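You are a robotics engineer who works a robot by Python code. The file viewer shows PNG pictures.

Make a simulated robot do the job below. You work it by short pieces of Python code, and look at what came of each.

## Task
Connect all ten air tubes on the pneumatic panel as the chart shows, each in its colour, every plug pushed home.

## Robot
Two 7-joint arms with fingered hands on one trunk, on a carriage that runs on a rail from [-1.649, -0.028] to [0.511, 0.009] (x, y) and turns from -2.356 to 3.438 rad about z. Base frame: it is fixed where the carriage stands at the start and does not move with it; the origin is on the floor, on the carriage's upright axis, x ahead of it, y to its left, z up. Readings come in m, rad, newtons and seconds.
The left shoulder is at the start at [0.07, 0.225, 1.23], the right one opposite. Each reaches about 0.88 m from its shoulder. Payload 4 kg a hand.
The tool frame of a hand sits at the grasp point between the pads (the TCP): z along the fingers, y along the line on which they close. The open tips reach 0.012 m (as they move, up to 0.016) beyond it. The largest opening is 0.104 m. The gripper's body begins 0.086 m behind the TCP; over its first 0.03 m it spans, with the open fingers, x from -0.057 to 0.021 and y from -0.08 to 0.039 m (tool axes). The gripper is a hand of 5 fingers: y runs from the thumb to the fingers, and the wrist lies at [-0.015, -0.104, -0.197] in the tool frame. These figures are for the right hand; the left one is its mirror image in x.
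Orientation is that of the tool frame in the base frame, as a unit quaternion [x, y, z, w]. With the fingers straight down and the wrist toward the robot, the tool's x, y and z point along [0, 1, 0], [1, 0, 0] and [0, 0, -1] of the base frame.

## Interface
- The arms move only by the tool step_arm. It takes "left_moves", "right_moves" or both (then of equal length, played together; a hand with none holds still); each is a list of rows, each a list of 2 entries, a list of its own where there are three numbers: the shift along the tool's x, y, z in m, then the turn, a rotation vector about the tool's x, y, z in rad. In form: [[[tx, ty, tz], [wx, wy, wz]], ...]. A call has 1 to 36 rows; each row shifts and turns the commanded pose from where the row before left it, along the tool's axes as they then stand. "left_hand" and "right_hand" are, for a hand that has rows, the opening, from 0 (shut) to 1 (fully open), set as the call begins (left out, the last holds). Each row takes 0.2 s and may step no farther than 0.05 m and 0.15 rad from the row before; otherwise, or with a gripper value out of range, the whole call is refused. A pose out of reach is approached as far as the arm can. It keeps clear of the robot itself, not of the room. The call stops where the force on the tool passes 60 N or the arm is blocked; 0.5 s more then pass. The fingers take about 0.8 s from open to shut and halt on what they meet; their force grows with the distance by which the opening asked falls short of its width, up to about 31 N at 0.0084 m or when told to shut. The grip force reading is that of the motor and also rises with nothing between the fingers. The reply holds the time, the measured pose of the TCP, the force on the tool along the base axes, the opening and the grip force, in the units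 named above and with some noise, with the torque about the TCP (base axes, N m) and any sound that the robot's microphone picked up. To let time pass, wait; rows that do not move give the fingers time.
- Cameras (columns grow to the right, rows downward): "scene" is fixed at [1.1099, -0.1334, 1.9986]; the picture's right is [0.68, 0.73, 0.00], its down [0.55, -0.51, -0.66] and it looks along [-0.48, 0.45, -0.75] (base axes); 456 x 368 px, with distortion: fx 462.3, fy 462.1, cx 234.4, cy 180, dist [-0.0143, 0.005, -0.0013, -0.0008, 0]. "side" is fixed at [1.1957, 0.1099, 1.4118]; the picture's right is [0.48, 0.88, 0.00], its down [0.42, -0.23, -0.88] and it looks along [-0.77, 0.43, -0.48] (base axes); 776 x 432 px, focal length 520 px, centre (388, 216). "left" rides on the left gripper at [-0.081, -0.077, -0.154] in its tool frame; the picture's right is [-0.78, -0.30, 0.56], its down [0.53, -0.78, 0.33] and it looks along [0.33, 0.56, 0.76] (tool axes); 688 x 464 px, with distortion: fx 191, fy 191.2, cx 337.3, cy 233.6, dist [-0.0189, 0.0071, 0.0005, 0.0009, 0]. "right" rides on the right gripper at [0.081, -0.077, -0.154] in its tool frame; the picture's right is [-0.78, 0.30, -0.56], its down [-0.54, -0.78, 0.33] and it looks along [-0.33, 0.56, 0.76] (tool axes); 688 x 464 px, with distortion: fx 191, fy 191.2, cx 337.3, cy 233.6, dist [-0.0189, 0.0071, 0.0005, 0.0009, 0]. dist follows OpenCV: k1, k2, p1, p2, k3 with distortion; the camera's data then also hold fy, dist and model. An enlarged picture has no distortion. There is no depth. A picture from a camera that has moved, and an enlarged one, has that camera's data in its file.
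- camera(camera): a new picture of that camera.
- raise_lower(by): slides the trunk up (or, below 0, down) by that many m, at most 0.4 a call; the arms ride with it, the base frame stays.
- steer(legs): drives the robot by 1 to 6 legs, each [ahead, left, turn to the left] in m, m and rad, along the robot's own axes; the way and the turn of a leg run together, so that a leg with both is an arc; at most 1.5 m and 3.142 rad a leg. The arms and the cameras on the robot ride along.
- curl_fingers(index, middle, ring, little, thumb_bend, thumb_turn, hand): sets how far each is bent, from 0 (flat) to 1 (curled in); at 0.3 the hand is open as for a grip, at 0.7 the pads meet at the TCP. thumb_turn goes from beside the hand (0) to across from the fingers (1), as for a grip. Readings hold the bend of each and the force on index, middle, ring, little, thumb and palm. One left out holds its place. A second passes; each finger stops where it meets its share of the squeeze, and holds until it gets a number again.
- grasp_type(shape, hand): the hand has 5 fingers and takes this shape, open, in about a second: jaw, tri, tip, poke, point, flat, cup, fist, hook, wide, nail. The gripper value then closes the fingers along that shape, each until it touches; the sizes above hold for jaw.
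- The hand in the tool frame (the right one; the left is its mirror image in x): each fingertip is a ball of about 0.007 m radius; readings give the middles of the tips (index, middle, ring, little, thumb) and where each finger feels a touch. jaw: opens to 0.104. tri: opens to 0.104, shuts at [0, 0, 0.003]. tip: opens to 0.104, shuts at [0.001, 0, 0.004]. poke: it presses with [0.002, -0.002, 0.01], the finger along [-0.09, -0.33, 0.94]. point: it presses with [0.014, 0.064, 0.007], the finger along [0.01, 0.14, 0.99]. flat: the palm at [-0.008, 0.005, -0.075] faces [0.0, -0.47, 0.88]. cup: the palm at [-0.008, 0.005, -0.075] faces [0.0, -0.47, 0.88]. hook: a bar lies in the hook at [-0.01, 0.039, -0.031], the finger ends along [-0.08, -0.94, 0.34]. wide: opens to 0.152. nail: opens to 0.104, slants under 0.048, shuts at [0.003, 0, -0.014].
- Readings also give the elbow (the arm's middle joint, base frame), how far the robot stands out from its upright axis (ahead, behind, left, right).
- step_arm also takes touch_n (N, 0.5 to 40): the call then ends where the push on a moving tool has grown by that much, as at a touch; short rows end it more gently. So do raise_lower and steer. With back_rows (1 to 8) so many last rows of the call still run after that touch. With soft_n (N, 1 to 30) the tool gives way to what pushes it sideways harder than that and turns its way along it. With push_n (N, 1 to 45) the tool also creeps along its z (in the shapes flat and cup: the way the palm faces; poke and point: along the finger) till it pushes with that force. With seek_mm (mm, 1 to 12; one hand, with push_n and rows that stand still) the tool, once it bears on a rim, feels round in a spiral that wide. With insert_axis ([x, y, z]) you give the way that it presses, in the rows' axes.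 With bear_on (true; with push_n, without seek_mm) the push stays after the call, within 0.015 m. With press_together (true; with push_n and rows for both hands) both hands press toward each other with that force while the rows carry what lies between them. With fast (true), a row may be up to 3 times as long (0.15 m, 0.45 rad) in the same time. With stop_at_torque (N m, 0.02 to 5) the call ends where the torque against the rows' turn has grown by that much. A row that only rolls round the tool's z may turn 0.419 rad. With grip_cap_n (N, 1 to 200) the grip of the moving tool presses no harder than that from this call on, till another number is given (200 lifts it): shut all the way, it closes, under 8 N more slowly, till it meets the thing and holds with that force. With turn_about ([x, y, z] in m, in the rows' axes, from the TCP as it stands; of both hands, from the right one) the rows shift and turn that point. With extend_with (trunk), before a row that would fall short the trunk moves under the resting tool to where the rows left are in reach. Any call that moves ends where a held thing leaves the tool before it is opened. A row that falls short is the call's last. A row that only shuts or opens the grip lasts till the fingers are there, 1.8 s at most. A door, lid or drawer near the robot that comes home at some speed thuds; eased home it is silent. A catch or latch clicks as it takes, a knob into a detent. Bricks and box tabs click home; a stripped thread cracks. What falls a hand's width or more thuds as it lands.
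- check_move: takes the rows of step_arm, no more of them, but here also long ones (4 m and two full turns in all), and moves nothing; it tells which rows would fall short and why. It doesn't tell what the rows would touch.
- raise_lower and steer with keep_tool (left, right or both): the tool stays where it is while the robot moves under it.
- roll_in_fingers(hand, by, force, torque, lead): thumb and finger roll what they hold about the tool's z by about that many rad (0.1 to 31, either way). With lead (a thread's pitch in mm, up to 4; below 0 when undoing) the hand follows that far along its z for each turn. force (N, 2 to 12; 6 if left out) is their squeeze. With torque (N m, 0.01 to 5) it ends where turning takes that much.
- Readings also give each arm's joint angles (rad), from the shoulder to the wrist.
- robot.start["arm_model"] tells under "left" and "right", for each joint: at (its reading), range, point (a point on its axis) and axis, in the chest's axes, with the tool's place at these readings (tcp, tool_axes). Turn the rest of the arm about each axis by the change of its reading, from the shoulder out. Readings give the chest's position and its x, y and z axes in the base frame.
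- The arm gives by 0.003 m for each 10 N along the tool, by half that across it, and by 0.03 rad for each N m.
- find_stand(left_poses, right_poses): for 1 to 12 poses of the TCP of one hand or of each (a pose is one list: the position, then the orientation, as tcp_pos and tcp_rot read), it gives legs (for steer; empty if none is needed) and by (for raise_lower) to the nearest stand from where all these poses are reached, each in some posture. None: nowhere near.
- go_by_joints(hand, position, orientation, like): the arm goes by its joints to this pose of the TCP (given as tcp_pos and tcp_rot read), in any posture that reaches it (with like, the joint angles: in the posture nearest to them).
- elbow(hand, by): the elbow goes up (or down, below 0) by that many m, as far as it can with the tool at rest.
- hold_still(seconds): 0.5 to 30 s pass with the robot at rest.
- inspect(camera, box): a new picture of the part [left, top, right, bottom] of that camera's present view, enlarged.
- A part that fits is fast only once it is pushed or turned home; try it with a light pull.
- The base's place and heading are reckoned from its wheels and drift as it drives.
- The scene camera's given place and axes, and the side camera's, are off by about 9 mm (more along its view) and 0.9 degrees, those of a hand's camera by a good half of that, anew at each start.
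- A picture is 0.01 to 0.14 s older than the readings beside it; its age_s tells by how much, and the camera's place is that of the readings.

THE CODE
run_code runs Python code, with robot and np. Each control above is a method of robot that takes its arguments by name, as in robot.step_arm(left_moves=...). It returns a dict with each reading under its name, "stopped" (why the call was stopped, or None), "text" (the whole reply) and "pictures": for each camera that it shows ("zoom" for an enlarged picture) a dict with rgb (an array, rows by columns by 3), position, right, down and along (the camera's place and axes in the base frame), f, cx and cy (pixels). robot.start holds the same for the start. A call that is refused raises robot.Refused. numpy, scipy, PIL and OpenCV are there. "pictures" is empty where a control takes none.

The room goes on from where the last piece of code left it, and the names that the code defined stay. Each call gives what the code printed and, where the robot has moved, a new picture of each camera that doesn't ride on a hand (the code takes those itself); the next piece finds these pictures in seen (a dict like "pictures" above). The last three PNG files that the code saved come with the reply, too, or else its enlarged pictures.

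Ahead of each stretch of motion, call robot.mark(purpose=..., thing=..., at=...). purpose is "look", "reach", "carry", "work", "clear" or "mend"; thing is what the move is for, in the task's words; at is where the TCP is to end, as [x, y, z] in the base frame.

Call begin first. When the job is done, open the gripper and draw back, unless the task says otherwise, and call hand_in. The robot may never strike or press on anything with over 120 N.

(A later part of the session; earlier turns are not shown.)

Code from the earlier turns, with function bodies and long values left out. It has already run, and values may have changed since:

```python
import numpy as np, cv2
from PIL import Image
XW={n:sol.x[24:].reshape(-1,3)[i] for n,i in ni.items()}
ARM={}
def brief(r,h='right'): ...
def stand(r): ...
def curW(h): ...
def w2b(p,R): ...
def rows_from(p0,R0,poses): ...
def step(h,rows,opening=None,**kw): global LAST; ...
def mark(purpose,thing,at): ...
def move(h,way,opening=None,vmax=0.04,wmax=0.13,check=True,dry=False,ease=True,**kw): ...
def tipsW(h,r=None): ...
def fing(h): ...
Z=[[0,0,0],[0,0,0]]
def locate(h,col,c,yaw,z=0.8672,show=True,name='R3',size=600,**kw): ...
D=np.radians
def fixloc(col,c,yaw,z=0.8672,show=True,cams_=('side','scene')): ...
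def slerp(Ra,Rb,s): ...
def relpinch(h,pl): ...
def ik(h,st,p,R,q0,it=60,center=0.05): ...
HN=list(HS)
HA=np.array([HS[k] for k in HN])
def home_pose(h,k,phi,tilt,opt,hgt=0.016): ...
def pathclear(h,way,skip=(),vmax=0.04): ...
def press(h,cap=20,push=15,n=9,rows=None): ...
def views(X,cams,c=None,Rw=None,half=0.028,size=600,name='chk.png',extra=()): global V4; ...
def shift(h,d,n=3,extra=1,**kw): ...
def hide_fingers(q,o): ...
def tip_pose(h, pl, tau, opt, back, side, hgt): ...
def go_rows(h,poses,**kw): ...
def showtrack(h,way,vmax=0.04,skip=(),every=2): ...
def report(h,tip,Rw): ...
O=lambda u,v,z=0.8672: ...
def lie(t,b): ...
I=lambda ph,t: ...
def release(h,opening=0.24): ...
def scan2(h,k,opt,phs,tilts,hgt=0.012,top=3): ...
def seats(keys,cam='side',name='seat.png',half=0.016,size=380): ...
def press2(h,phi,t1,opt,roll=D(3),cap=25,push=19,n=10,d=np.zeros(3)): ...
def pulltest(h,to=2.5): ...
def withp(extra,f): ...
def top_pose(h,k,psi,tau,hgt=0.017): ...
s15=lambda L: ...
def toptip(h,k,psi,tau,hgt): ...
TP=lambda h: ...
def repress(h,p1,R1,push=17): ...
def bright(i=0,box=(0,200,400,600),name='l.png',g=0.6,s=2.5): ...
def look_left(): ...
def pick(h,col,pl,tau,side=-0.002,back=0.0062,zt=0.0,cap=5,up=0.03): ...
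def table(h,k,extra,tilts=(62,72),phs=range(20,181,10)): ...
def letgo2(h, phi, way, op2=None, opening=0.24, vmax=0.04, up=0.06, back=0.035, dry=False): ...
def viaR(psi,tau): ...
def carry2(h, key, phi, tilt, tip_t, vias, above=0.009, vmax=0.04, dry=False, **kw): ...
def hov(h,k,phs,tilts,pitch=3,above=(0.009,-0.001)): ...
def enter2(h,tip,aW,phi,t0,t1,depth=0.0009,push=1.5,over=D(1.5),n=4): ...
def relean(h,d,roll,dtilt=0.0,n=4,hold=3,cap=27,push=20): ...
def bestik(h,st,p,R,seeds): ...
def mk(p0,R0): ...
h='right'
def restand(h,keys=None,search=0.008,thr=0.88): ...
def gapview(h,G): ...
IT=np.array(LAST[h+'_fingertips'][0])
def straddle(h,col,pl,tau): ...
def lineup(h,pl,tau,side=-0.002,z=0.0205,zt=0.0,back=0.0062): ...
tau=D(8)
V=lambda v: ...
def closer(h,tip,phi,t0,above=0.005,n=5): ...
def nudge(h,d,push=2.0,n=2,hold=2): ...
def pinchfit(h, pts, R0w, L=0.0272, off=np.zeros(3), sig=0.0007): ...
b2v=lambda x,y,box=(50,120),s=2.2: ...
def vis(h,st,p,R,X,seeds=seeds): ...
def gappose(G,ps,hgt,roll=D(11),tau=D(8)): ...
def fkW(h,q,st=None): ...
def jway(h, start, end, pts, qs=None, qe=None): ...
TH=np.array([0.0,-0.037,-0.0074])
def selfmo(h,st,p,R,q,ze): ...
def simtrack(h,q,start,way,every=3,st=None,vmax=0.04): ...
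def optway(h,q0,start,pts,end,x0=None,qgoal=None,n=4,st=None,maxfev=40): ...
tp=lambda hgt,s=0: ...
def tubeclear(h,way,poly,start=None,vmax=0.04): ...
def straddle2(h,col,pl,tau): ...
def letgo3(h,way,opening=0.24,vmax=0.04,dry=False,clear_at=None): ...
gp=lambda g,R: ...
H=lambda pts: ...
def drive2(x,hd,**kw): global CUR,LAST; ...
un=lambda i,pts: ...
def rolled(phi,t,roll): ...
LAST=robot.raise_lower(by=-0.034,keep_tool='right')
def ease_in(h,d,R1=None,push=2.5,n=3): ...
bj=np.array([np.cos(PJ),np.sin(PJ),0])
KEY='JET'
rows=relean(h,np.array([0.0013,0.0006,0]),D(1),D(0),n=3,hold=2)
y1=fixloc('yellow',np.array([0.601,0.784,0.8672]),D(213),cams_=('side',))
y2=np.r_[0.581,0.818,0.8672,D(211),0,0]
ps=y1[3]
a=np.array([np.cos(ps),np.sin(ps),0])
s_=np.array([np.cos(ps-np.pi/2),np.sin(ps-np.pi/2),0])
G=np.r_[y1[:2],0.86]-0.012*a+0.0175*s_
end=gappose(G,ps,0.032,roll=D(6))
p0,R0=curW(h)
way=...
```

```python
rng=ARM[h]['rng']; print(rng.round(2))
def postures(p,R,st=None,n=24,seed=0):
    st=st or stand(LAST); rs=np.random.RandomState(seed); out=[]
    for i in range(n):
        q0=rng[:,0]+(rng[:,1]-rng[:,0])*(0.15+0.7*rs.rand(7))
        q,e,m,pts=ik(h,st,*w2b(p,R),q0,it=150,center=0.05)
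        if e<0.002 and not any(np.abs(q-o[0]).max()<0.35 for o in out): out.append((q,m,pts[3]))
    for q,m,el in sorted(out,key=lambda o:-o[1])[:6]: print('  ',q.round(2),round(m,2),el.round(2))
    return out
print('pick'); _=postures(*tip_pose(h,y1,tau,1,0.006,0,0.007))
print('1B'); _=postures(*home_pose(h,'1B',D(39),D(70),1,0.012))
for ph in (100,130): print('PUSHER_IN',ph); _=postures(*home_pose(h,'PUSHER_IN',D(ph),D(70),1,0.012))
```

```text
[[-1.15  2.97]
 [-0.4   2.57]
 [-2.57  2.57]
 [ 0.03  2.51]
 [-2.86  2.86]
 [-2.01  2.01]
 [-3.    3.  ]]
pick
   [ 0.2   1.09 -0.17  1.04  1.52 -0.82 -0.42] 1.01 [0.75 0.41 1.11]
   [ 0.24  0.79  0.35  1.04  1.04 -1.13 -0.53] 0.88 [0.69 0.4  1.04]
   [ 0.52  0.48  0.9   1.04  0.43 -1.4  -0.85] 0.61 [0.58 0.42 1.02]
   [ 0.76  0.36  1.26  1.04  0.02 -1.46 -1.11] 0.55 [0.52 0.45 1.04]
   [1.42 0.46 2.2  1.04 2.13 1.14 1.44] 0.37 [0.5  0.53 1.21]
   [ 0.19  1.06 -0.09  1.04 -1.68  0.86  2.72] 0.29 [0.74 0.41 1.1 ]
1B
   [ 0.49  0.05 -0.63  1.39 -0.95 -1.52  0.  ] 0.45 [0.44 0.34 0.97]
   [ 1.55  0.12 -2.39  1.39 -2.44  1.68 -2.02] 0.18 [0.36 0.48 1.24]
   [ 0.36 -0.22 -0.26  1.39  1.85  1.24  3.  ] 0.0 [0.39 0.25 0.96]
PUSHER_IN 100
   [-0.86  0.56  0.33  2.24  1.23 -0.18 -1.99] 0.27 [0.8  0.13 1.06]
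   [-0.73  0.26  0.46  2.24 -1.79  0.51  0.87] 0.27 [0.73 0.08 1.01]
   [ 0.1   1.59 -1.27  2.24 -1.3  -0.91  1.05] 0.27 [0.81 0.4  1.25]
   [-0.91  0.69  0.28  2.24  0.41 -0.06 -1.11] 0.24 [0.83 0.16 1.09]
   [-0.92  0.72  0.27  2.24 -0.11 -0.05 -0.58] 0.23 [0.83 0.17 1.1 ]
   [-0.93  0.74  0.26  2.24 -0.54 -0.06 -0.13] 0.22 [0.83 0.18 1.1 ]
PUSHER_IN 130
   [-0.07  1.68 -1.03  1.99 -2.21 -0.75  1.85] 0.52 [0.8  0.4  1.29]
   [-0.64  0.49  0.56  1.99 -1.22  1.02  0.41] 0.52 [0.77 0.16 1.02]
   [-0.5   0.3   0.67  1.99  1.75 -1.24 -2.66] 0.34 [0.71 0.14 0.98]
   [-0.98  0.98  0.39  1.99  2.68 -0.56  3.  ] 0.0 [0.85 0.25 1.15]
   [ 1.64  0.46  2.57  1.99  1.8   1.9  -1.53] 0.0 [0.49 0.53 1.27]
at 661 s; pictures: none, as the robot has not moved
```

```python
def swivel(p,R,st,n=120,seed=1):
    rs=np.random.RandomState(seed); out=[]
    for i in range(n):
        q0=rng[:,0]+(rng[:,1]-rng[:,0])*(0.05+0.9*rs.rand(7))
        q,e,m,pts=ik(h,st,*w2b(p,R),q0,it=40,center=0.0)
        if e<0.001 and m>0.05: out.append((q,m,pts[3]))
    for sg in (1,-1):
        o=sorted([x for x in out if x[0][5]*sg>0],key=lambda x:x[2][2]); last=None
        for q,m,el in o:
            if last is None or np.abs(q-last).max()>0.45: print('  ','+' if sg>0 else '-',q.round(2),round(m,2),el.round(2)); last=q
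st=stand(LAST)
for z in (1.265,1.36):
    s2=(st[0],st[1],z,st[3]); print('trunk',z)
    print(' pick'); swivel(*tip_pose(h,y1,tau,1,0.006,0,0.007),s2)
    print(' 1B'); swivel(*home_pose(h,'1B',D(39),D(70),1,0.012),s2)
    print(' PUSHER_IN 110'); swivel(*home_pose(h,'PUSHER_IN',D(110),D(70),1,0.012),s2)
table(h,'PUSHER_IN',set(),phs=range(60,181,10)); table(h,'1B',{'PUSHER_IN'},phs=range(-30,71,10))
```

```text
trunk 1.265
 pick
   + [ 0.47  0.52  0.82  1.04 -2.61  1.37  2.35] 0.25 [0.6  0.41 1.01]
   + [ 0.19  0.95  0.1   1.04 -1.85  0.97  2.69] 0.31 [0.73 0.4  1.08]
   + [1.01 0.33 1.6  1.04 2.78 1.42 1.79] 0.08 [0.48 0.48 1.1 ]
   + [ 0.24  1.17 -0.35  1.04 -1.48  0.74  2.72] 0.28 [0.76 0.42 1.13]
   + [1.32 0.4  2.04 1.04 2.3  1.24 1.52] 0.53 [0.48 0.52 1.18]
   + [ 0.58  1.31 -0.99  1.04 -1.1   0.56  2.63] 0.37 [0.76 0.43 1.18]
   + [1.33 0.41 2.06 1.04 2.28 1.22 1.51] 0.5 [0.49 0.52 1.18]
   + [ 0.66  1.32 -1.12  1.04 -1.03  0.53  2.61] 0.4 [0.76 0.44 1.19]
   + [1.43 0.47 2.21 1.04 2.12 1.14 1.44] 0.36 [0.5  0.53 1.21]
   + [ 1.38  1.31 -2.14  1.04 -0.43  0.41  2.3 ] 0.43 [0.74 0.46 1.24]
   + [1.52 0.53 2.35 1.04 1.96 1.04 1.38] 0.22 [0.52 0.53 1.24]
   + [ 1.54  1.28 -2.38  1.04 -0.21  0.39  2.15] 0.18 [0.73 0.47 1.25]
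   - [ 0.48  0.51  0.83  1.04  0.51 -1.38 -0.8 ] 0.63 [0.6  0.41 1.01]
   - [ 0.27  0.75  0.42  1.04  0.97 -1.17 -0.56] 0.84 [0.68 0.4  1.04]
   - [ 0.83  0.35  1.35  1.04 -0.09 -1.46 -1.18] 0.55 [0.51 0.46 1.06]
   - [ 0.2   0.89  0.2   1.04  1.2  -1.03 -0.48] 0.98 [0.72 0.4  1.06]
   - [ 0.92  0.33  1.47  1.04 -0.22 -1.45 -1.26] 0.56 [0.49 0.47 1.07]
   - [ 0.18  0.98  0.06  1.04  1.33 -0.94 -0.44] 1.01 [0.73 0.4  1.08]
   - [ 1.09  0.34  1.71  1.04 -0.48 -1.39 -1.42] 0.62 [0.48 0.49 1.12]
   - [ 0.25  1.18 -0.38  1.04  1.68 -0.73 -0.43] 1.01 [0.76 0.42 1.14]
   - [ 1.29  0.39  2.    1.04 -0.8  -1.26 -1.6 ] 0.56 [0.48 0.51 1.17]
   - [ 0.5   1.29 -0.87  1.04  1.98 -0.58 -0.49] 0.88 [0.76 0.43 1.18]
   - [ 1.36  0.42  2.1   1.04 -0.91 -1.2  -1.65] 0.46 [0.49 0.52 1.19]
   - [ 0.8   1.33 -1.31  1.04  2.21 -0.5  -0.58] 0.65 [0.76 0.44 1.2 ]
   - [ 1.31  1.32 -2.03  1.04  2.62 -0.42 -0.8 ] 0.24 [0.74 0.46 1.23]
 1B
   + [ 0.71  0.25 -1.04  1.39  2.56  1.74 -2.92] 0.08 [0.46 0.41 1.02]
   + [ 1.39  0.25 -2.09  1.39 -2.73  1.8  -2.21] 0.14 [0.4  0.5  1.19]
   - [ 0.39 -0.14 -0.36  1.39 -1.2  -1.32 -0.11] 0.26 [0.41 0.28 0.96]
   - [ 0.63  0.19 -0.9   1.39 -0.71 -1.68  0.14] 0.33 [0.45 0.39 1.  ]
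   - [ 1.07  0.34 -1.6   1.39 -0.06 -1.86  0.59] 0.15 [0.44 0.48 1.11]
   - [ 1.39  0.25 -2.1   1.39  0.42 -1.8   0.93] 0.21 [0.4  0.5  1.19]
 PUSHER_IN 110
   + [-0.14 -0.28  1.03  2.17 -1.89  1.54  0.52] 0.12 [0.49 0.12 0.94]
   + [-0.55  0.09  0.65  2.17 -1.65  0.97  0.64] 0.34 [0.67 0.08 0.97]
   + [-0.8   0.48  0.45  2.17 -1.39  0.49  0.6 ] 0.34 [0.79 0.13 1.04]
   + [-0.94  0.75  0.35  2.17 -0.9   0.21  0.23] 0.22 [0.84 0.18 1.1 ]
   + [-0.99  0.86  0.32  2.17 -0.2   0.14 -0.42] 0.16 [0.85 0.21 1.13]
   + [-1.05  0.96  0.3   2.17  0.58  0.16 -1.16] 0.11 [0.85 0.23 1.15]
   + [ 1.31  1.67 -2.41  2.17  1.52  0.69 -1.85] 0.16 [0.82 0.37 1.26]
   + [ 0.73  1.64 -1.86  2.17  1.55  0.75 -1.86] 0.34 [0.81 0.39 1.26]
   + [ 0.24  1.64 -1.39  2.17  1.57  0.78 -1.86] 0.34 [0.81 0.39 1.27]
   + [-0.21  1.65 -0.96  2.17  1.58  0.82 -1.86] 0.34 [0.8  0.4  1.27]
   + [ 2.71  1.48  2.38  2.17  1.6   0.85 -1.85] 0.19 [0.8  0.41 1.28]
   + [-1.01  1.85 -0.32  2.17  1.69  1.06 -1.84] 0.14 [0.75 0.45 1.3 ]
   - [-0.03 -0.34  1.13  2.17  1.19 -1.66 -2.66] 0.06 [0.46 0.13 0.94]
   - [-0.42 -0.06  0.77  2.17  1.41 -1.18 -2.53] 0.34 [0.6  0.09 0.95]
   - [-1.09  1.04  0.29  2.17 -2.18 -0.22  1.64] 0.06 [0.86 0.25 1.17]
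   - [ 1.27  1.67 -2.37  2.17 -1.62 -0.7   1.29] 0.19 [0.82 0.37 1.26]
   - [ 0.66  1.64 -1.8   2.17 -1.59 -0.75  1.29] 0.34 [0.81 0.39 1.26]
   - [ 0.11  1.64 -1.27  2.17 -1.57 -0.79  1.29] 0.34 [0.81 0.4  1.27]
   - [-1.08  1.92 -0.29  2.17 -1.42 -1.14  1.32] 0.07 [0.73 0.47 1.3 ]
trunk 1.36
 pick
   + [ 0.47  0.55  0.76  0.7  -2.5   1.09  2.19] 0.36 [0.61 0.42 1.12]
   + [ 0.34  0.77  0.15  0.7  -1.92  0.89  2.37] 0.63 [0.67 0.41 1.14]
   + [0.92 0.44 1.8  0.7  2.74 1.15 1.71] 0.12 [0.53 0.48 1.17]
   + [ 0.38  0.96 -0.44  0.7  -1.38  0.68  2.39] 0.61 [0.7  0.43 1.18]
   + [0.98 0.45 1.93 0.7  2.61 1.12 1.65] 0.25 [0.53 0.48 1.19]
   + [ 0.61  1.08 -1.12  0.7  -0.78  0.52  2.25] 0.67 [0.71 0.45 1.22]
   + [1.15 0.55 2.38 0.7  2.17 0.99 1.49] 0.19 [0.54 0.51 1.23]
   + [ 0.72  1.1  -1.36  0.7  -0.55  0.49  2.16] 0.67 [0.71 0.46 1.23]
   + [1.17 0.57 2.44 0.7  2.11 0.96 1.47] 0.13 [0.55 0.51 1.24]
   + [ 0.79  1.1  -1.53  0.7  -0.39  0.47  2.08] 0.67 [0.7  0.46 1.24]
   + [ 1.    1.09 -1.99  0.7   0.09  0.46  1.85] 0.57 [0.69 0.48 1.26]
   + [ 1.16  1.03 -2.41  0.7   0.56  0.49  1.64] 0.16 [0.67 0.49 1.27]
   - [ 0.45  0.58  0.69  0.7   0.71 -1.07 -0.92] 0.67 [0.62 0.41 1.12]
   - [ 0.34  0.76  0.17  0.7   1.2  -0.9  -0.77] 0.67 [0.67 0.41 1.14]
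   - [ 0.74  0.43  1.42  0.7  -0.02 -1.18 -1.25] 0.67 [0.54 0.45 1.14]
   - [ 0.33  0.79  0.1   0.7   1.27 -0.87 -0.76] 0.67 [0.67 0.41 1.14]
   - [ 0.77  0.43  1.47  0.7  -0.07 -1.18 -1.28] 0.67 [0.54 0.46 1.14]
   - [ 0.33  0.83 -0.01  0.7   1.37 -0.83 -0.75] 0.67 [0.68 0.41 1.15]
   - [ 0.94  0.44  1.85  0.7  -0.45 -1.14 -1.45] 0.67 [0.53 0.48 1.18]
   - [ 0.39  0.97 -0.46  0.7   1.78 -0.68 -0.75] 0.67 [0.7  0.43 1.18]
   - [ 1.06  0.49  2.14  0.7  -0.73 -1.07 -1.57] 0.43 [0.53 0.5  1.21]
   - [ 0.54  1.06 -0.95  0.7   2.22 -0.55 -0.84] 0.65 [0.71 0.44 1.21]
   - [ 1.08  0.5   2.18  0.7  -0.78 -1.05 -1.59] 0.38 [0.53 0.5  1.21]
   - [ 0.55  1.07 -0.98  0.7   2.24 -0.55 -0.85] 0.62 [0.71 0.44 1.21]
   - [ 1.1   0.51  2.23  0.7  -0.82 -1.04 -1.61] 0.34 [0.53 0.5  1.22]
   - [ 0.6   1.08 -1.1   0.7   2.35 -0.53 -0.89] 0.52 [0.71 0.45 1.22]
   - [ 0.81  1.1  -1.58  0.7   2.8  -0.47 -1.08] 0.06 [0.7  0.46 1.24]
   - [ 1.1   1.06 -2.22  0.7  -2.8  -0.47 -1.41] 0.06 [0.68 0.49 1.27]
 1B
   + [ 0.43 -0.04 -0.55  1.11  2.02  1.34 -2.92] 0.09 [0.42 0.3  1.06]
   + [ 0.63  0.16 -1.04  1.11  2.47  1.57 -2.73] 0.27 [0.44 0.38 1.09]
   + [ 1.21  0.14 -2.16  1.11 -2.77  1.66 -2.13] 0.1 [0.38 0.46 1.23]
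   - [ 0.37 -0.17 -0.31  1.11 -1.34 -1.19  0.17] 0.23 [0.4  0.27 1.06]
   - [ 0.56  0.11 -0.89  1.11 -0.8  -1.51  0.35] 0.5 [0.44 0.36 1.08]
   - [ 0.79  0.22 -1.36  1.11 -0.37 -1.66  0.57] 0.35 [0.44 0.42 1.13]
   - [ 1.04  0.21 -1.83  1.11  0.06 -1.7   0.83] 0.31 [0.41 0.46 1.19]
 PUSHER_IN 110
   + [-0.18 -0.28  1.    1.89 -1.85  1.43  0.24] 0.12 [0.5  0.11 1.03]
   + [-0.58  0.16  0.49  1.89 -1.43  0.8   0.28] 0.56 [0.68 0.09 1.07]
   + [-0.73  0.53  0.22  1.89 -0.9   0.41 -0.01] 0.42 [0.78 0.15 1.13]
   + [-0.77  0.72  0.09  1.89 -0.28  0.29 -0.52] 0.39 [0.81 0.19 1.16]
   + [-0.77  0.92 -0.06  1.89  0.53  0.32 -1.21] 0.38 [0.83 0.24 1.2 ]
   + [-0.7   1.13 -0.28  1.89  1.05  0.48 -1.62] 0.45 [0.83 0.3  1.23]
   + [ 2.85  1.8   2.27  1.89  1.37  0.73 -1.79] 0.12 [0.81 0.37 1.27]
   + [-0.1   1.37 -1.09  1.89  1.41  0.78 -1.8 ] 0.63 [0.8  0.38 1.27]
   + [ 0.36  1.39 -1.61  1.89  1.49  0.87 -1.82] 0.63 [0.79 0.41 1.28]
   + [ 0.96  1.33 -2.31  1.89  1.59  1.01 -1.82] 0.26 [0.76 0.44 1.29]
   - [-0.2  -0.27  0.97  1.89  1.31 -1.4  -2.9 ] 0.11 [0.51 0.1  1.03]
   - [-0.51  0.04  0.59  1.89  1.6  -0.95 -2.84] 0.16 [0.64 0.08 1.06]
   - [-0.66  1.17 -0.35  1.89 -2.01 -0.52  1.47] 0.49 [0.83 0.32 1.24]
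   - [-0.15  1.36 -1.04  1.89 -1.74 -0.77  1.34] 0.63 [0.8  0.38 1.27]
   - [ 0.31  1.39 -1.56  1.89 -1.66 -0.86  1.33] 0.63 [0.79 0.41 1.28]
   - [ 0.76  1.36 -2.07  1.89 -1.59 -0.96  1.32] 0.5 [0.77 0.43 1.29]
r PUSHER_IN  t62   10    7   10   19   21   21   21   21   21   21   21   21   21 + []
r PUSHER_IN  t72   -5   -4   -1    6   14   14   14   14   14   14   14   14   14 + 
r 1B         t62   -5   15   19   19   -4   -6   19   19   16    3    3 + ['PUSHER_IN']
r 1B         t72  -21    8   15   10  -10  -11    9   14    3   -2   -1 +
at 661 s; pictures: none, as the robot has not moved
```

```python
NEXT='yellow tube, first plug (for PUSHER IN)'
p0,R0=curW(h)
mark('clear','plug in JET',p0-0.05*bj+[0,0,0.09])
shift(h,[0,-0.0008,0.0085],2,extra=0); print(LAST[h+'_wrist_force'])
views(XW[KEY]+[0,0,0.001],[h],half=0.011,size=600,name='c1.png') 
```

```text
t 661.6 stopped None | pos [0.4575, 0.6766, 0.9243] F [-1.9, -0.8, 3.9] T [-0.05, -0.04, 0.0] open 0.0087 grip 24.8
   q [1.051, 1.368, -1.71, 1.26, -0.017, 1.117, -0.239] elbow [0.7589, 0.4487, 1.2168] chest [0.3944, 0.0063, 1.2642] base [0.3969, 0.0069, 2.195]
    ['right_touch: [[0.0023, 0.0081, -0.013], -, -, -, [0.0031, -0.0054, -0.017]]', "right joints allow a turn about the tool's z of: [3.316, -2.269]", 'stops so far: 1, the hardest at 72 N']
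[-1.9, -0.8, 3.9]
at 662 s; pictures: scene, side, c1.png
```

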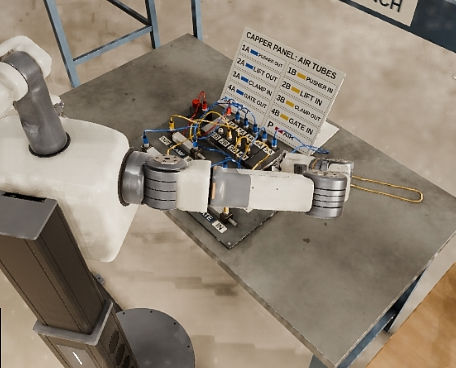

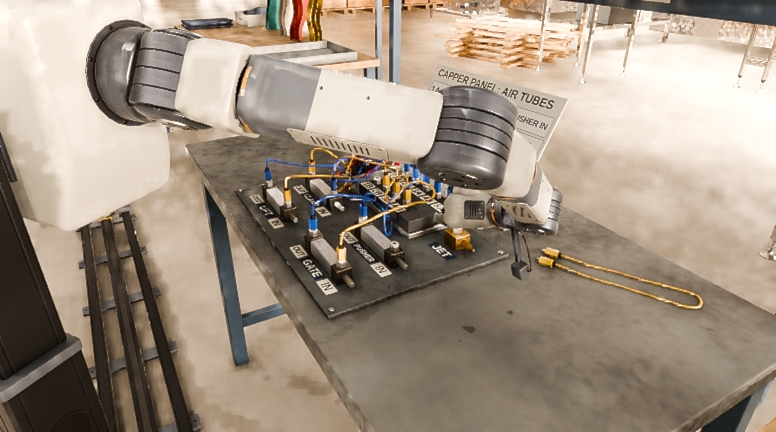

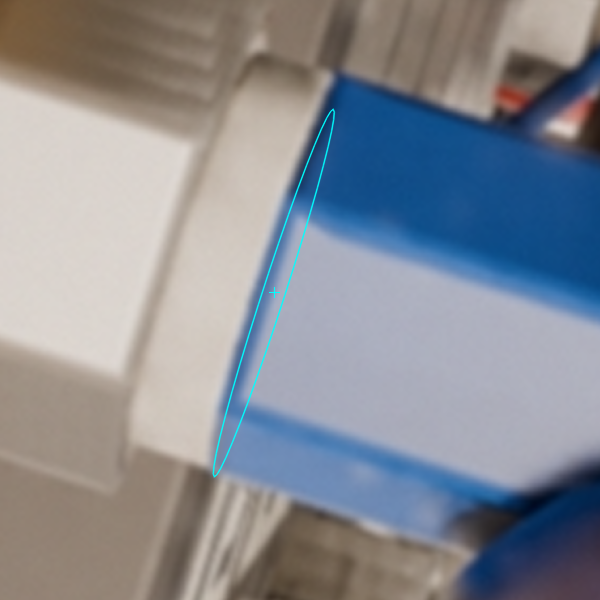

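```python
step(h,[Z,Z],opening=0.24); p0,R0=curW(h)
move(h,[(p0-0.025*bj+[0,0,0.006],R0),(p0-0.055*bj+[0,0,0.02],slerp(R0,end[1],0.03))],vmax=0.025)
LAST=robot.raise_lower(by=0.07); brief(LAST,h)
seats(['5A','JET','PUSHER_OUT'])
p0,R0=curW(h)
way=[(np.array([0.565,0.70,1.01]),slerp(R0,end[1],0.5)),(end[0]+[0,-0.01,0.05],slerp(R0,end[1],0.93)),end]
print(pathclear(h,way)); showtrack(h,way); print(move(h,way,dry=True))
```

```text
t 663.6 stopped None | pos [0.4582, 0.6754, 0.9256] F [2.9, -1.6, 1.6] T [0.0, 0.03, -0.01] open 0.0255 grip 0.0
   q [1.051, 1.37, -1.71, 1.26, -0.019, 1.117, -0.239] elbow [0.7584, 0.4493, 1.2186] chest [0.3944, 0.0069, 1.2651] base [0.3969, 0.0069, 2.195]
    ['right_touch: [-, [-0.0081, 0.001, -0.0252], -, -, -]', "right joints allow a turn about the tool's z of: [3.316, -2.443]", 'stops so far: 1, the hardest at 72 N']
t 665.1 stopped None | pos [0.5072, 0.6498, 0.9424] F [-0.4, 0.7, 0.0] T [0.02, -0.01, 0.0] open 0.0255 grip 0.1
   q [1.019, 1.527, -1.703, 1.384, 0.0, 1.122, -0.227] elbow [0.7938, 0.4167, 1.244] chest [0.3933, 0.0068, 1.2635] base [0.3969, 0.0069, 2.195]
    ["right joints allow a turn about the tool's z of: [3.316, -2.443]", 'stops so far: 1, the hardest at 72 N']
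t 666.6 stopped None | pos [0.5053, 0.65, 1.0118] F [-0.2, 0.2, -0.5] T [-0.03, 0.03, 0.0] open 0.0255 grip 0.0
   q [1.025, 1.527, -1.712, 1.384, 0.0, 1.124, -0.229] elbow [0.7903, 0.4166, 1.3155] chest [0.3933, 0.0071, 1.3348] base [0.3969, 0.0069, 2.195]
    ['stops so far: 1, the hardest at 72 N']
(0.0395, 'i_tip', 'table', 19)
0 [0.506 0.651 1.012] (0.0763, 'i_tip', 'pJET') [ 0.97  1.54 -1.66  1.39  0.02  1.1  -0.2 ] 0.0 0.9 [0.79 0.41 1.32]
2 [0.518 0.66  1.012] (0.0803, 'i_tip', 'pJET') [ 0.87  1.58 -1.57  1.44  0.1   1.   -0.05] 0.0 0.99 [0.8  0.41 1.32]
4 [0.532 0.67  1.011] (0.0855, 'i_dip', 'pJET') [ 0.78  1.62 -1.5   1.48  0.17  0.88  0.11] 0.0 0.95 [0.81 0.4  1.33]
6 [0.545 0.682 1.011] (0.0909, 'i_dip', 'pJET') [ 0.71  1.65 -1.42  1.52  0.22  0.75  0.31] 0.0 0.92 [0.81 0.39 1.34]
8 [0.559 0.694 1.01 ] (0.0992, 'i_dip', 'pJET') [ 0.65  1.67 -1.34  1.54  0.21  0.62  0.55] 0.0 0.89 [0.81 0.39 1.35]
10 [0.574 0.708 1.008] (0.111, 'i_dip', 'pJET') [ 0.57  1.68 -1.24  1.54  0.12  0.5   0.87] 0.0 0.89 [0.81 0.39 1.35]
12 [0.593 0.724 0.998] (0.1257, 'i_dip', 'pJET') [ 0.45  1.66 -1.09  1.48 -0.1   0.43  1.29] 0.0 0.91 [0.81 0.4  1.35]
14 [0.61 0.74 0.98] (0.1228, 't_ip', 'table') [ 0.33  1.6  -0.92  1.39 -0.49  0.42  1.85] 0.0 0.97 [0.8  0.41 1.33]
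16 [0.62  0.757 0.954] (0.1004, 't_tip', 'table') [ 0.39  1.48 -0.88  1.25 -0.94  0.52  2.39] 0.0 0.61 [0.79 0.42 1.3 ]
18 [0.621 0.77  0.906] (0.053, 'i_tip', 'table') [ 0.52  1.31 -0.95  1.05 -1.15  0.62  2.64] 0.0 0.36 [0.76 0.44 1.25]
19 [0.621 0.772 0.893] (0.0395, 'i_tip', 'table') [ 0.55  1.27 -0.97  0.99 -1.16  0.63  2.66] 0.0 0.34 [0.75 0.44 1.24]
20 rows; check: every row is in reach
right fingertips at the last pose, as now bent (base frame): [[0.613, 0.791, 0.905], [0.637, 0.781, 0.939], [0.653, 0.787, 0.945], [0.663, 0.792, 0.95], [0.633, 0.755, 0.911]]
True
at 667 s; pictures: scene, side, seat.png
```

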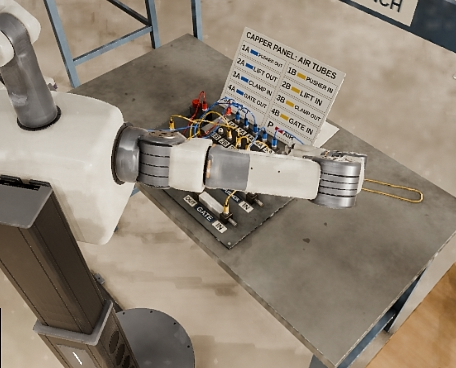

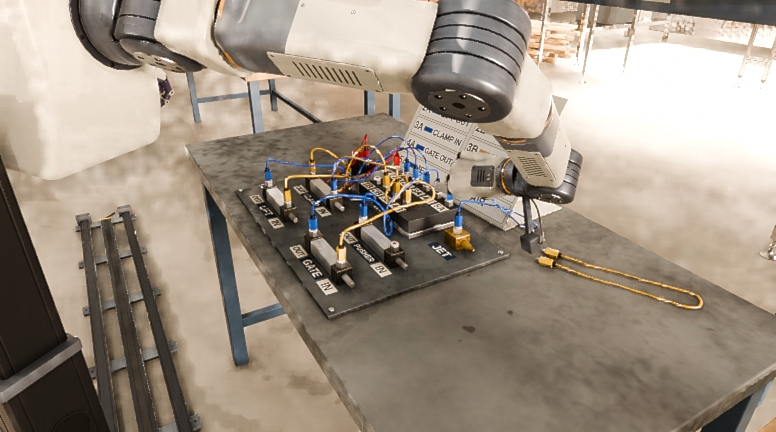

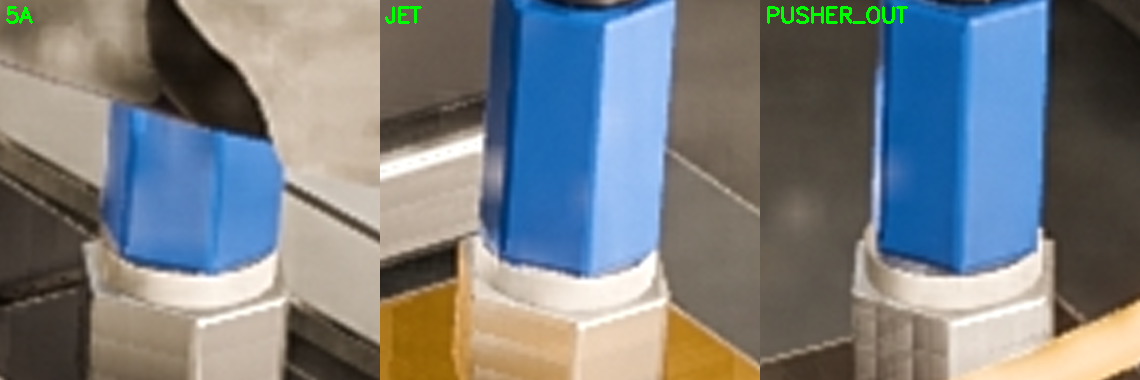

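```python
mark('reach',NEXT,gappose(G,ps,0.009,roll=D(6))[0])
move(h,way,opening=0.55); fing(h)
gapview(h,G,0)
```

```text
t 671.0 stopped None | pos [0.6238, 0.7724, 0.893] F [-0.5, 0.2, -0.5] T [0.0, -0.02, -0.04] open 0.057 grip 0.1
   q [0.853, 1.3, -1.442, 0.984, -0.906, 0.55, 2.564] elbow [0.7495, 0.4531, 1.263] chest [0.3945, 0.0066, 1.3344] base [0.3969, 0.0069, 2.195]
    ["right joints allow a turn about the tool's z of: [0.0, -0.524]", 'stops so far: 1, the hardest at 72 N']
   tips [-0.0012, 0.0348, -0.0066] [0.0002, -0.0353, -0.008] ff [0.0, 0.1, 0.0, 0.0, 0.0, 0.0] tipsW [[0.6065, 0.8039, 0.8958], [0.6398, 0.7428, 0.9045]]
at 671 s; pictures: scene, side, l.png
```

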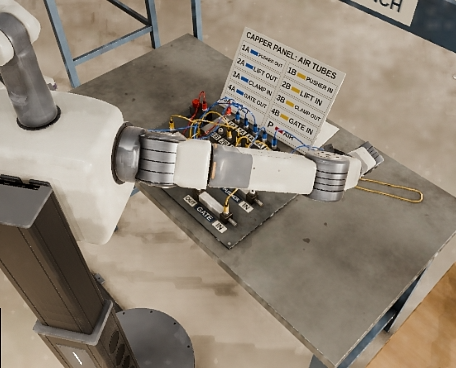

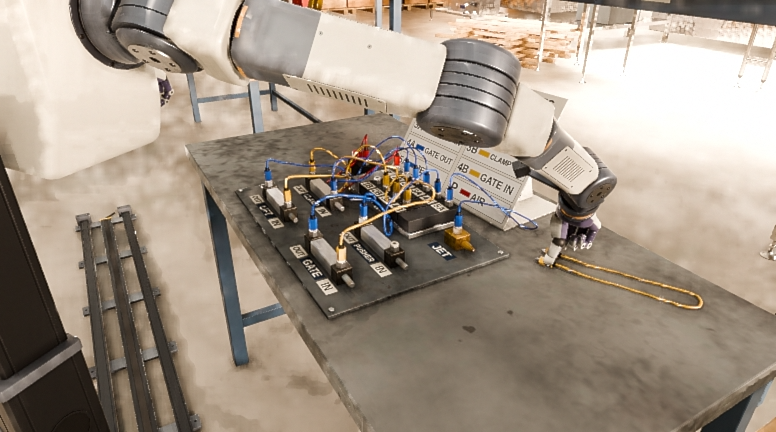

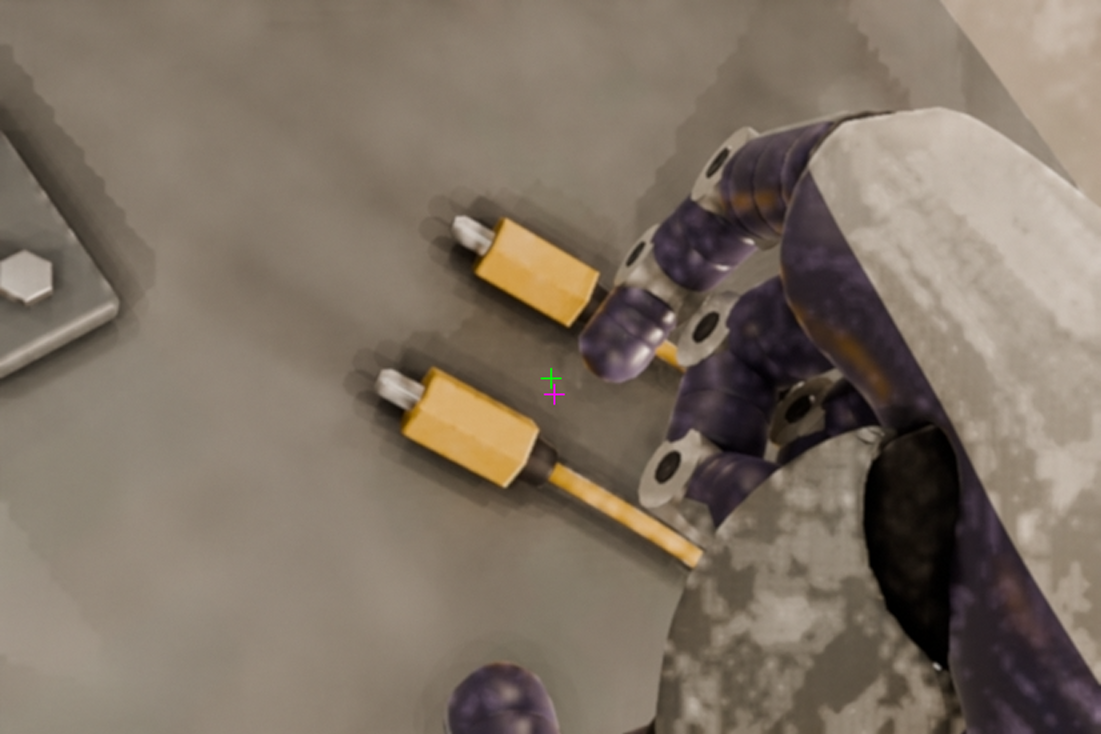

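```python
y1=locate(h,'yellow',y1[:3],y1[3],hide=hide_fingers); ps=y1[3]
a=np.array([np.cos(ps),np.sin(ps),0]); s_=np.array([np.cos(ps-np.pi/2),np.sin(ps-np.pi/2),0])
p0,R0=curW(h); it=tipsW(h)[0]; print('index rel',(it-y1[:3])@a,(it-y1[:3])@s_,it[2])
G=np.r_[y1[:2],0.8695]-0.007*a+0.0175*s_; d=G-it; print(d)
go_rows(h,[(p0+d*[0.7,0.7,0.25],R0),(p0+d*[1,1,0.5],R0),(p0+d*[1,1,0.75],R0),(p0+d,R0)],touch_n=3); fing(h)
it=tipsW(h)[0]; print('index rel',(it-y1[:3])@a,(it-y1[:3])@s_,it[2])
gapview(h,G,0)
```

```text
plug [ 0.6014  0.7833  0.8672  3.6632 -0.0007 -0.0303] yaw 209.9 err 0.00011
index rel -0.014645694403222392 0.01530656063095023 0.8958498604890924
[-0.0077 -0.0019 -0.0263]
t 672.6 stopped None | pos [0.6164, 0.7706, 0.8668] F [0.6, 0.3, 0.1] T [0.03, 0.02, 0.01] open 0.057 grip 0.1
   q [0.806, 1.25, -1.429, 0.939, -0.867, 0.515, 2.522] elbow [0.7378, 0.4561, 1.2501] chest [0.3944, 0.0067, 1.3344] base [0.3969, 0.0069, 2.195]
    ['right_touch: [[0.0001, 0.053, -0.012], -, -, -, -]', "right joints allow a turn about the tool's z of: [0.0, -0.524]", 'stops so far: 1, the hardest at 72 N']
   tips [-0.0012, 0.0348, -0.0066] [0.0002, -0.0353, -0.008] ff [0.9, 0.0, 0.1, 0.1, 0.0, 0.1] tipsW [[0.5991, 0.8021, 0.8696], [0.6324, 0.741, 0.8783]]
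index rel -0.007327270103817656 0.01741384935674998 0.8696498604890924
at 673 s; pictures: scene, side, chk.png, l.png
```

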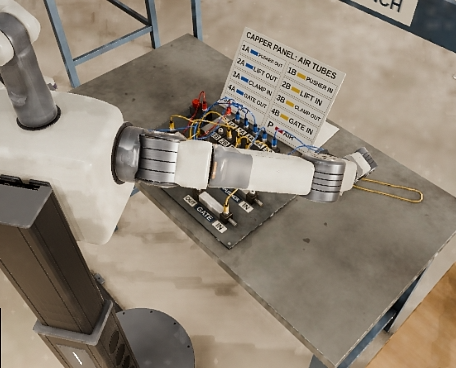

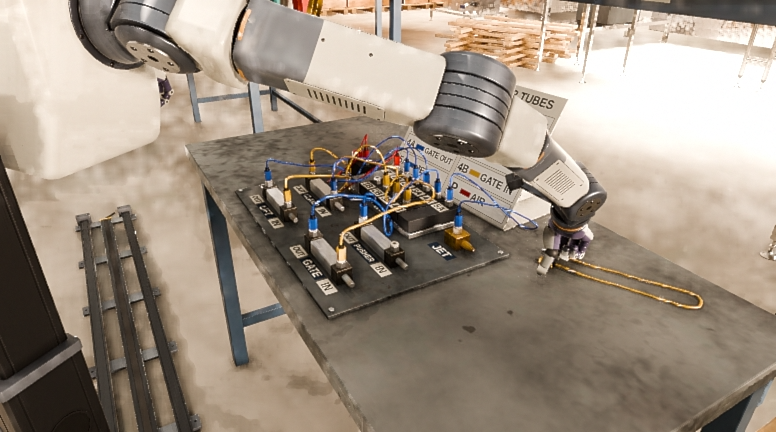

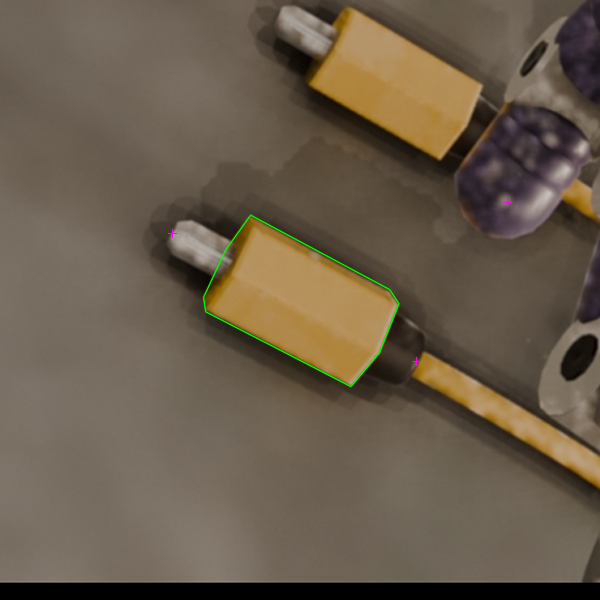

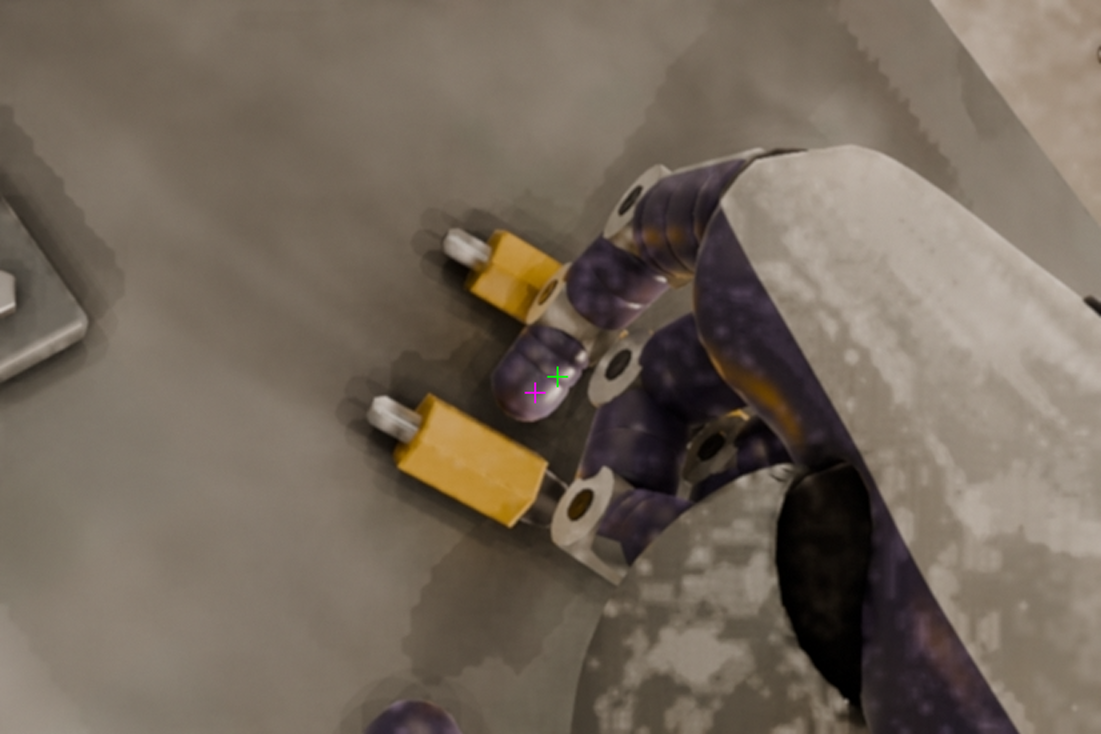

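```python
shift(h,0.021*s_+[0,0,0.0005],n=5,extra=0); fing(h)
p0,R0=curW(h); p1,R1=tip_pose(h,y1,tau,1,0.0062,-0.001,0.019)
print(p1-p0)
step(h,rows_from(p0,R0,[(p0+(p1-p0)*s,slerp(R0,R1,s)) for s in (0.3,0.65,1)]),opening=0.24); fing(h)
y1=locate(h,'yellow',y1[:3],y1[3],hide=hide_fingers); relpinch(h,y1)
gapview(h,G,0)
```

```text
t 674.2 stopped None | pos [0.6052, 0.7884, 0.8674] F [-0.3, -0.5, 0.2] T [0.0, 0.02, -0.01] open 0.057 grip 0.1
   q [0.846, 1.18, -1.424, 0.833, -0.883, 0.567, 2.512] elbow [0.7167, 0.4666, 1.2412] chest [0.3945, 0.0069, 1.3344] base [0.3969, 0.0069, 2.195]
    ["right joints allow a turn about the tool's z of: [0.0, -0.349]", 'stops so far: 1, the hardest at 72 N']
   tips [0.0003, 0.0359, -0.0065] [0.0002, -0.0353, -0.008] ff [0.0, 0.1, 0.1, 0.0, 0.1, 0.0] tipsW [[0.5859, 0.82, 0.8703], [0.6212, 0.7588, 0.8788]]
[ 0.0031 -0.0024 -0.0032]
t 675.2 stopped None | pos [0.608, 0.7853, 0.8624] F [-0.2, 0.0, 0.5] T [0.01, -0.01, 0.01] open 0.028 grip 0.0
   q [0.726, 1.218, -1.326, 0.895, -0.747, 0.461, 2.36] elbow [0.7339, 0.4537, 1.2366] chest [0.3945, 0.0069, 1.3344] base [0.3969, 0.0069, 2.195]
    ["right joints allow a turn about the tool's z of: [0.0, -0.524]", 'stops so far: 1, the hardest at 72 N']
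   tips [0.0021, 0.0203, -0.0138] [0.0021, -0.0226, -0.0153] ff [0.0, 0.0, 0.0, 0.1, 0.0, 0.0] tipsW [[0.596, 0.8027, 0.8762], [0.6173, 0.7655, 0.878]]
plug [ 0.6022  0.7811  0.8672  3.6605 -0.0004 -0.0179] yaw 209.7 err 8e-05
pinch rel. to plug (mm): along -5.4 side 0.3 up 9.9
at 675 s; pictures: scene, side, chk.png, l.png
```

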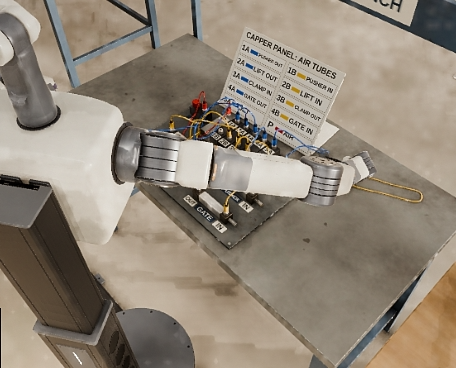

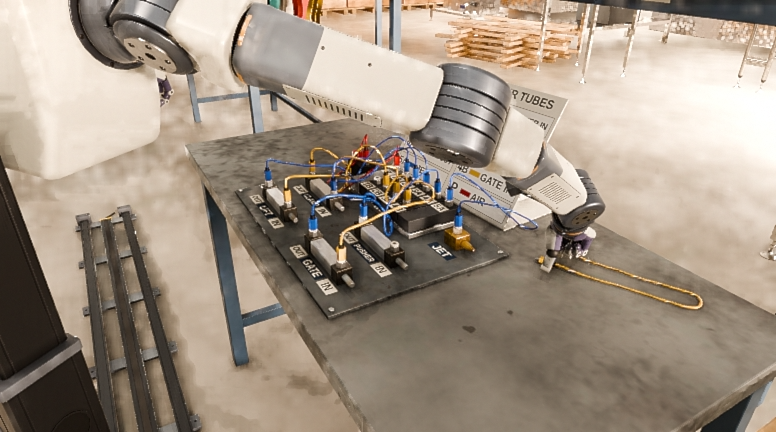

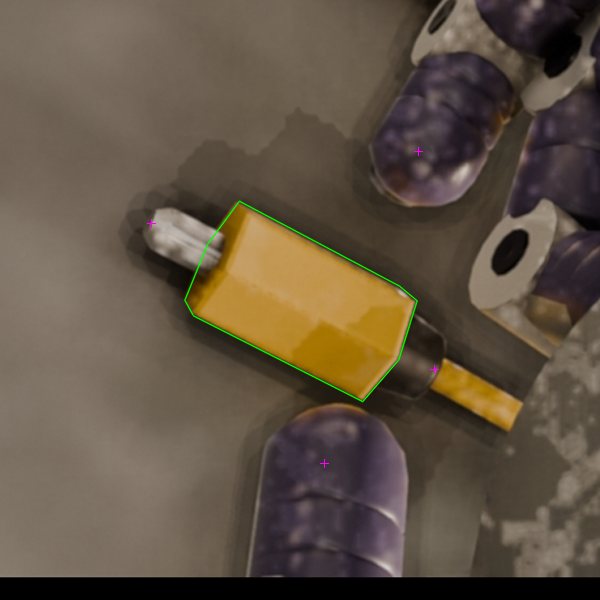

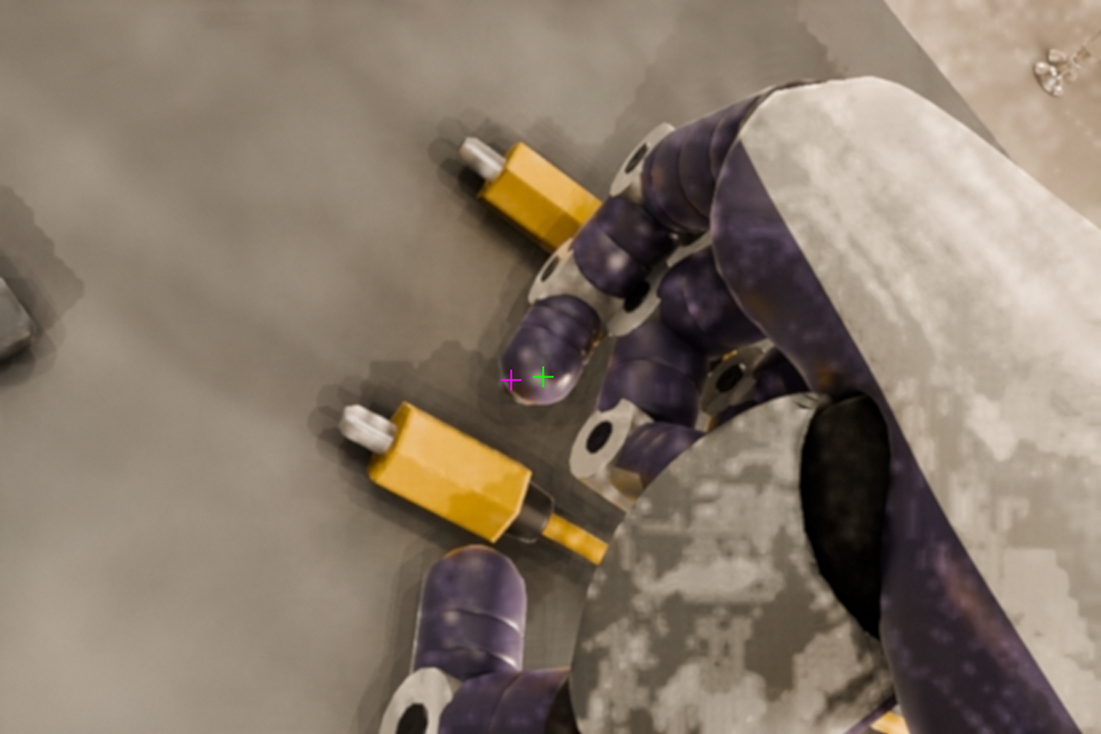

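```python
pick(h,'yellow',y1,tau,side=-0.001)
```

```text
t 676.9 stopped stopped in row 4 (right hand): the force on the tool changed by as much as was asked; the commanded pose now lies on the row's line, as far along as the tool got | pos [0.6096, 0.785, 0.8506] F [1.1, 0.3, -0.2] T [-0.02, 0.01, -0.02] open 0.0221 grip 7.2
   q [0.688, 1.19, -1.29, 0.853, -0.7, 0.463, 2.293] elbow [0.7291, 0.4527, 1.2288] chest [0.3945, 0.0065, 1.3343] base [0.3969, 0.0069, 2.195]
    ["right joints allow a turn about the tool's z of: [0.175, -0.349]", 'stops so far: 1, the hardest at 72 N', "stopped in row 4 (right hand): the force on the tool changed by as much as was asked; the commanded pose now lies on the row's line, as far along as the tool got"]
   tips [0.003, 0.016, -0.0154] [0.0024, -0.0164, -0.0162] ff [0.0, 0.0, 0.0, 0.0, 0.0, 0.0] tipsW [[0.5992, 0.7982, 0.8663], [0.6158, 0.7704, 0.867]]
plug [ 0.6017  0.7811  0.8672  3.6549 -0.0006 -0.0047] yaw 209.4 err 8e-05
pinch rel. to plug (mm): along -6.6 side -0.1 up -0.6
t 678.8 stopped None | pos [0.6105, 0.7851, 0.8535] F [1.1, -0.9, 1.8] T [-0.06, 0.0, -0.01] open 0.0104 grip 4.9
   q [0.688, 1.196, -1.293, 0.864, -0.703, 0.457, 2.3] elbow [0.7298, 0.4534, 1.2287] chest [0.3944, 0.0065, 1.3343] base [0.3969, 0.0069, 2.195]
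    ['right_touch: [[0.0035, 0.0041, -0.0147], -, -, -, [0.0026, -0.0115, -0.0124]]', "right joints allow a turn about the tool's z of: [0.175, -0.349]", 'stops so far: 1, the hardest at 72 N']
   tips [0.0044, 0.0087, -0.0144] [0.003, -0.0166, -0.0155] ff [4.8, 0.0, 0.0, 0.0, 6.6, 0.1] tipsW [[0.6024, 0.7912, 0.8684], [0.6162, 0.77, 0.8692]]
t 680.2 stopped None | pos [0.6083, 0.7846, 0.8823] F [-0.6, 0.3, -0.5] T [0.02, -0.02, -0.02] open 0.011 grip 3.4
   q [0.75, 1.267, -1.342, 0.962, -0.766, 0.459, 2.403] elbow [0.7457, 0.451, 1.2507] chest [0.3943, 0.007, 1.3344] base [0.3969, 0.0069, 2.195]
    ['right_touch: [[0.0038, 0.0033, -0.0158], -, -, -, [0.0024, -0.0127, -0.0131]]', "right joints allow a turn about the tool's z of: [0.0, -0.524]", 'stops so far: 1, the hardest at 72 N']
   tips [0.0042, 0.008, -0.0133] [0.0031, -0.0183, -0.0155] ff [3.0, 0.0, 0.0, 0.1, 2.7, 0.1] tipsW [[0.6006, 0.7902, 0.8961], [0.6149, 0.768, 0.8981]]
holding True
at 680 s; pictures: scene, side, chk.png
```

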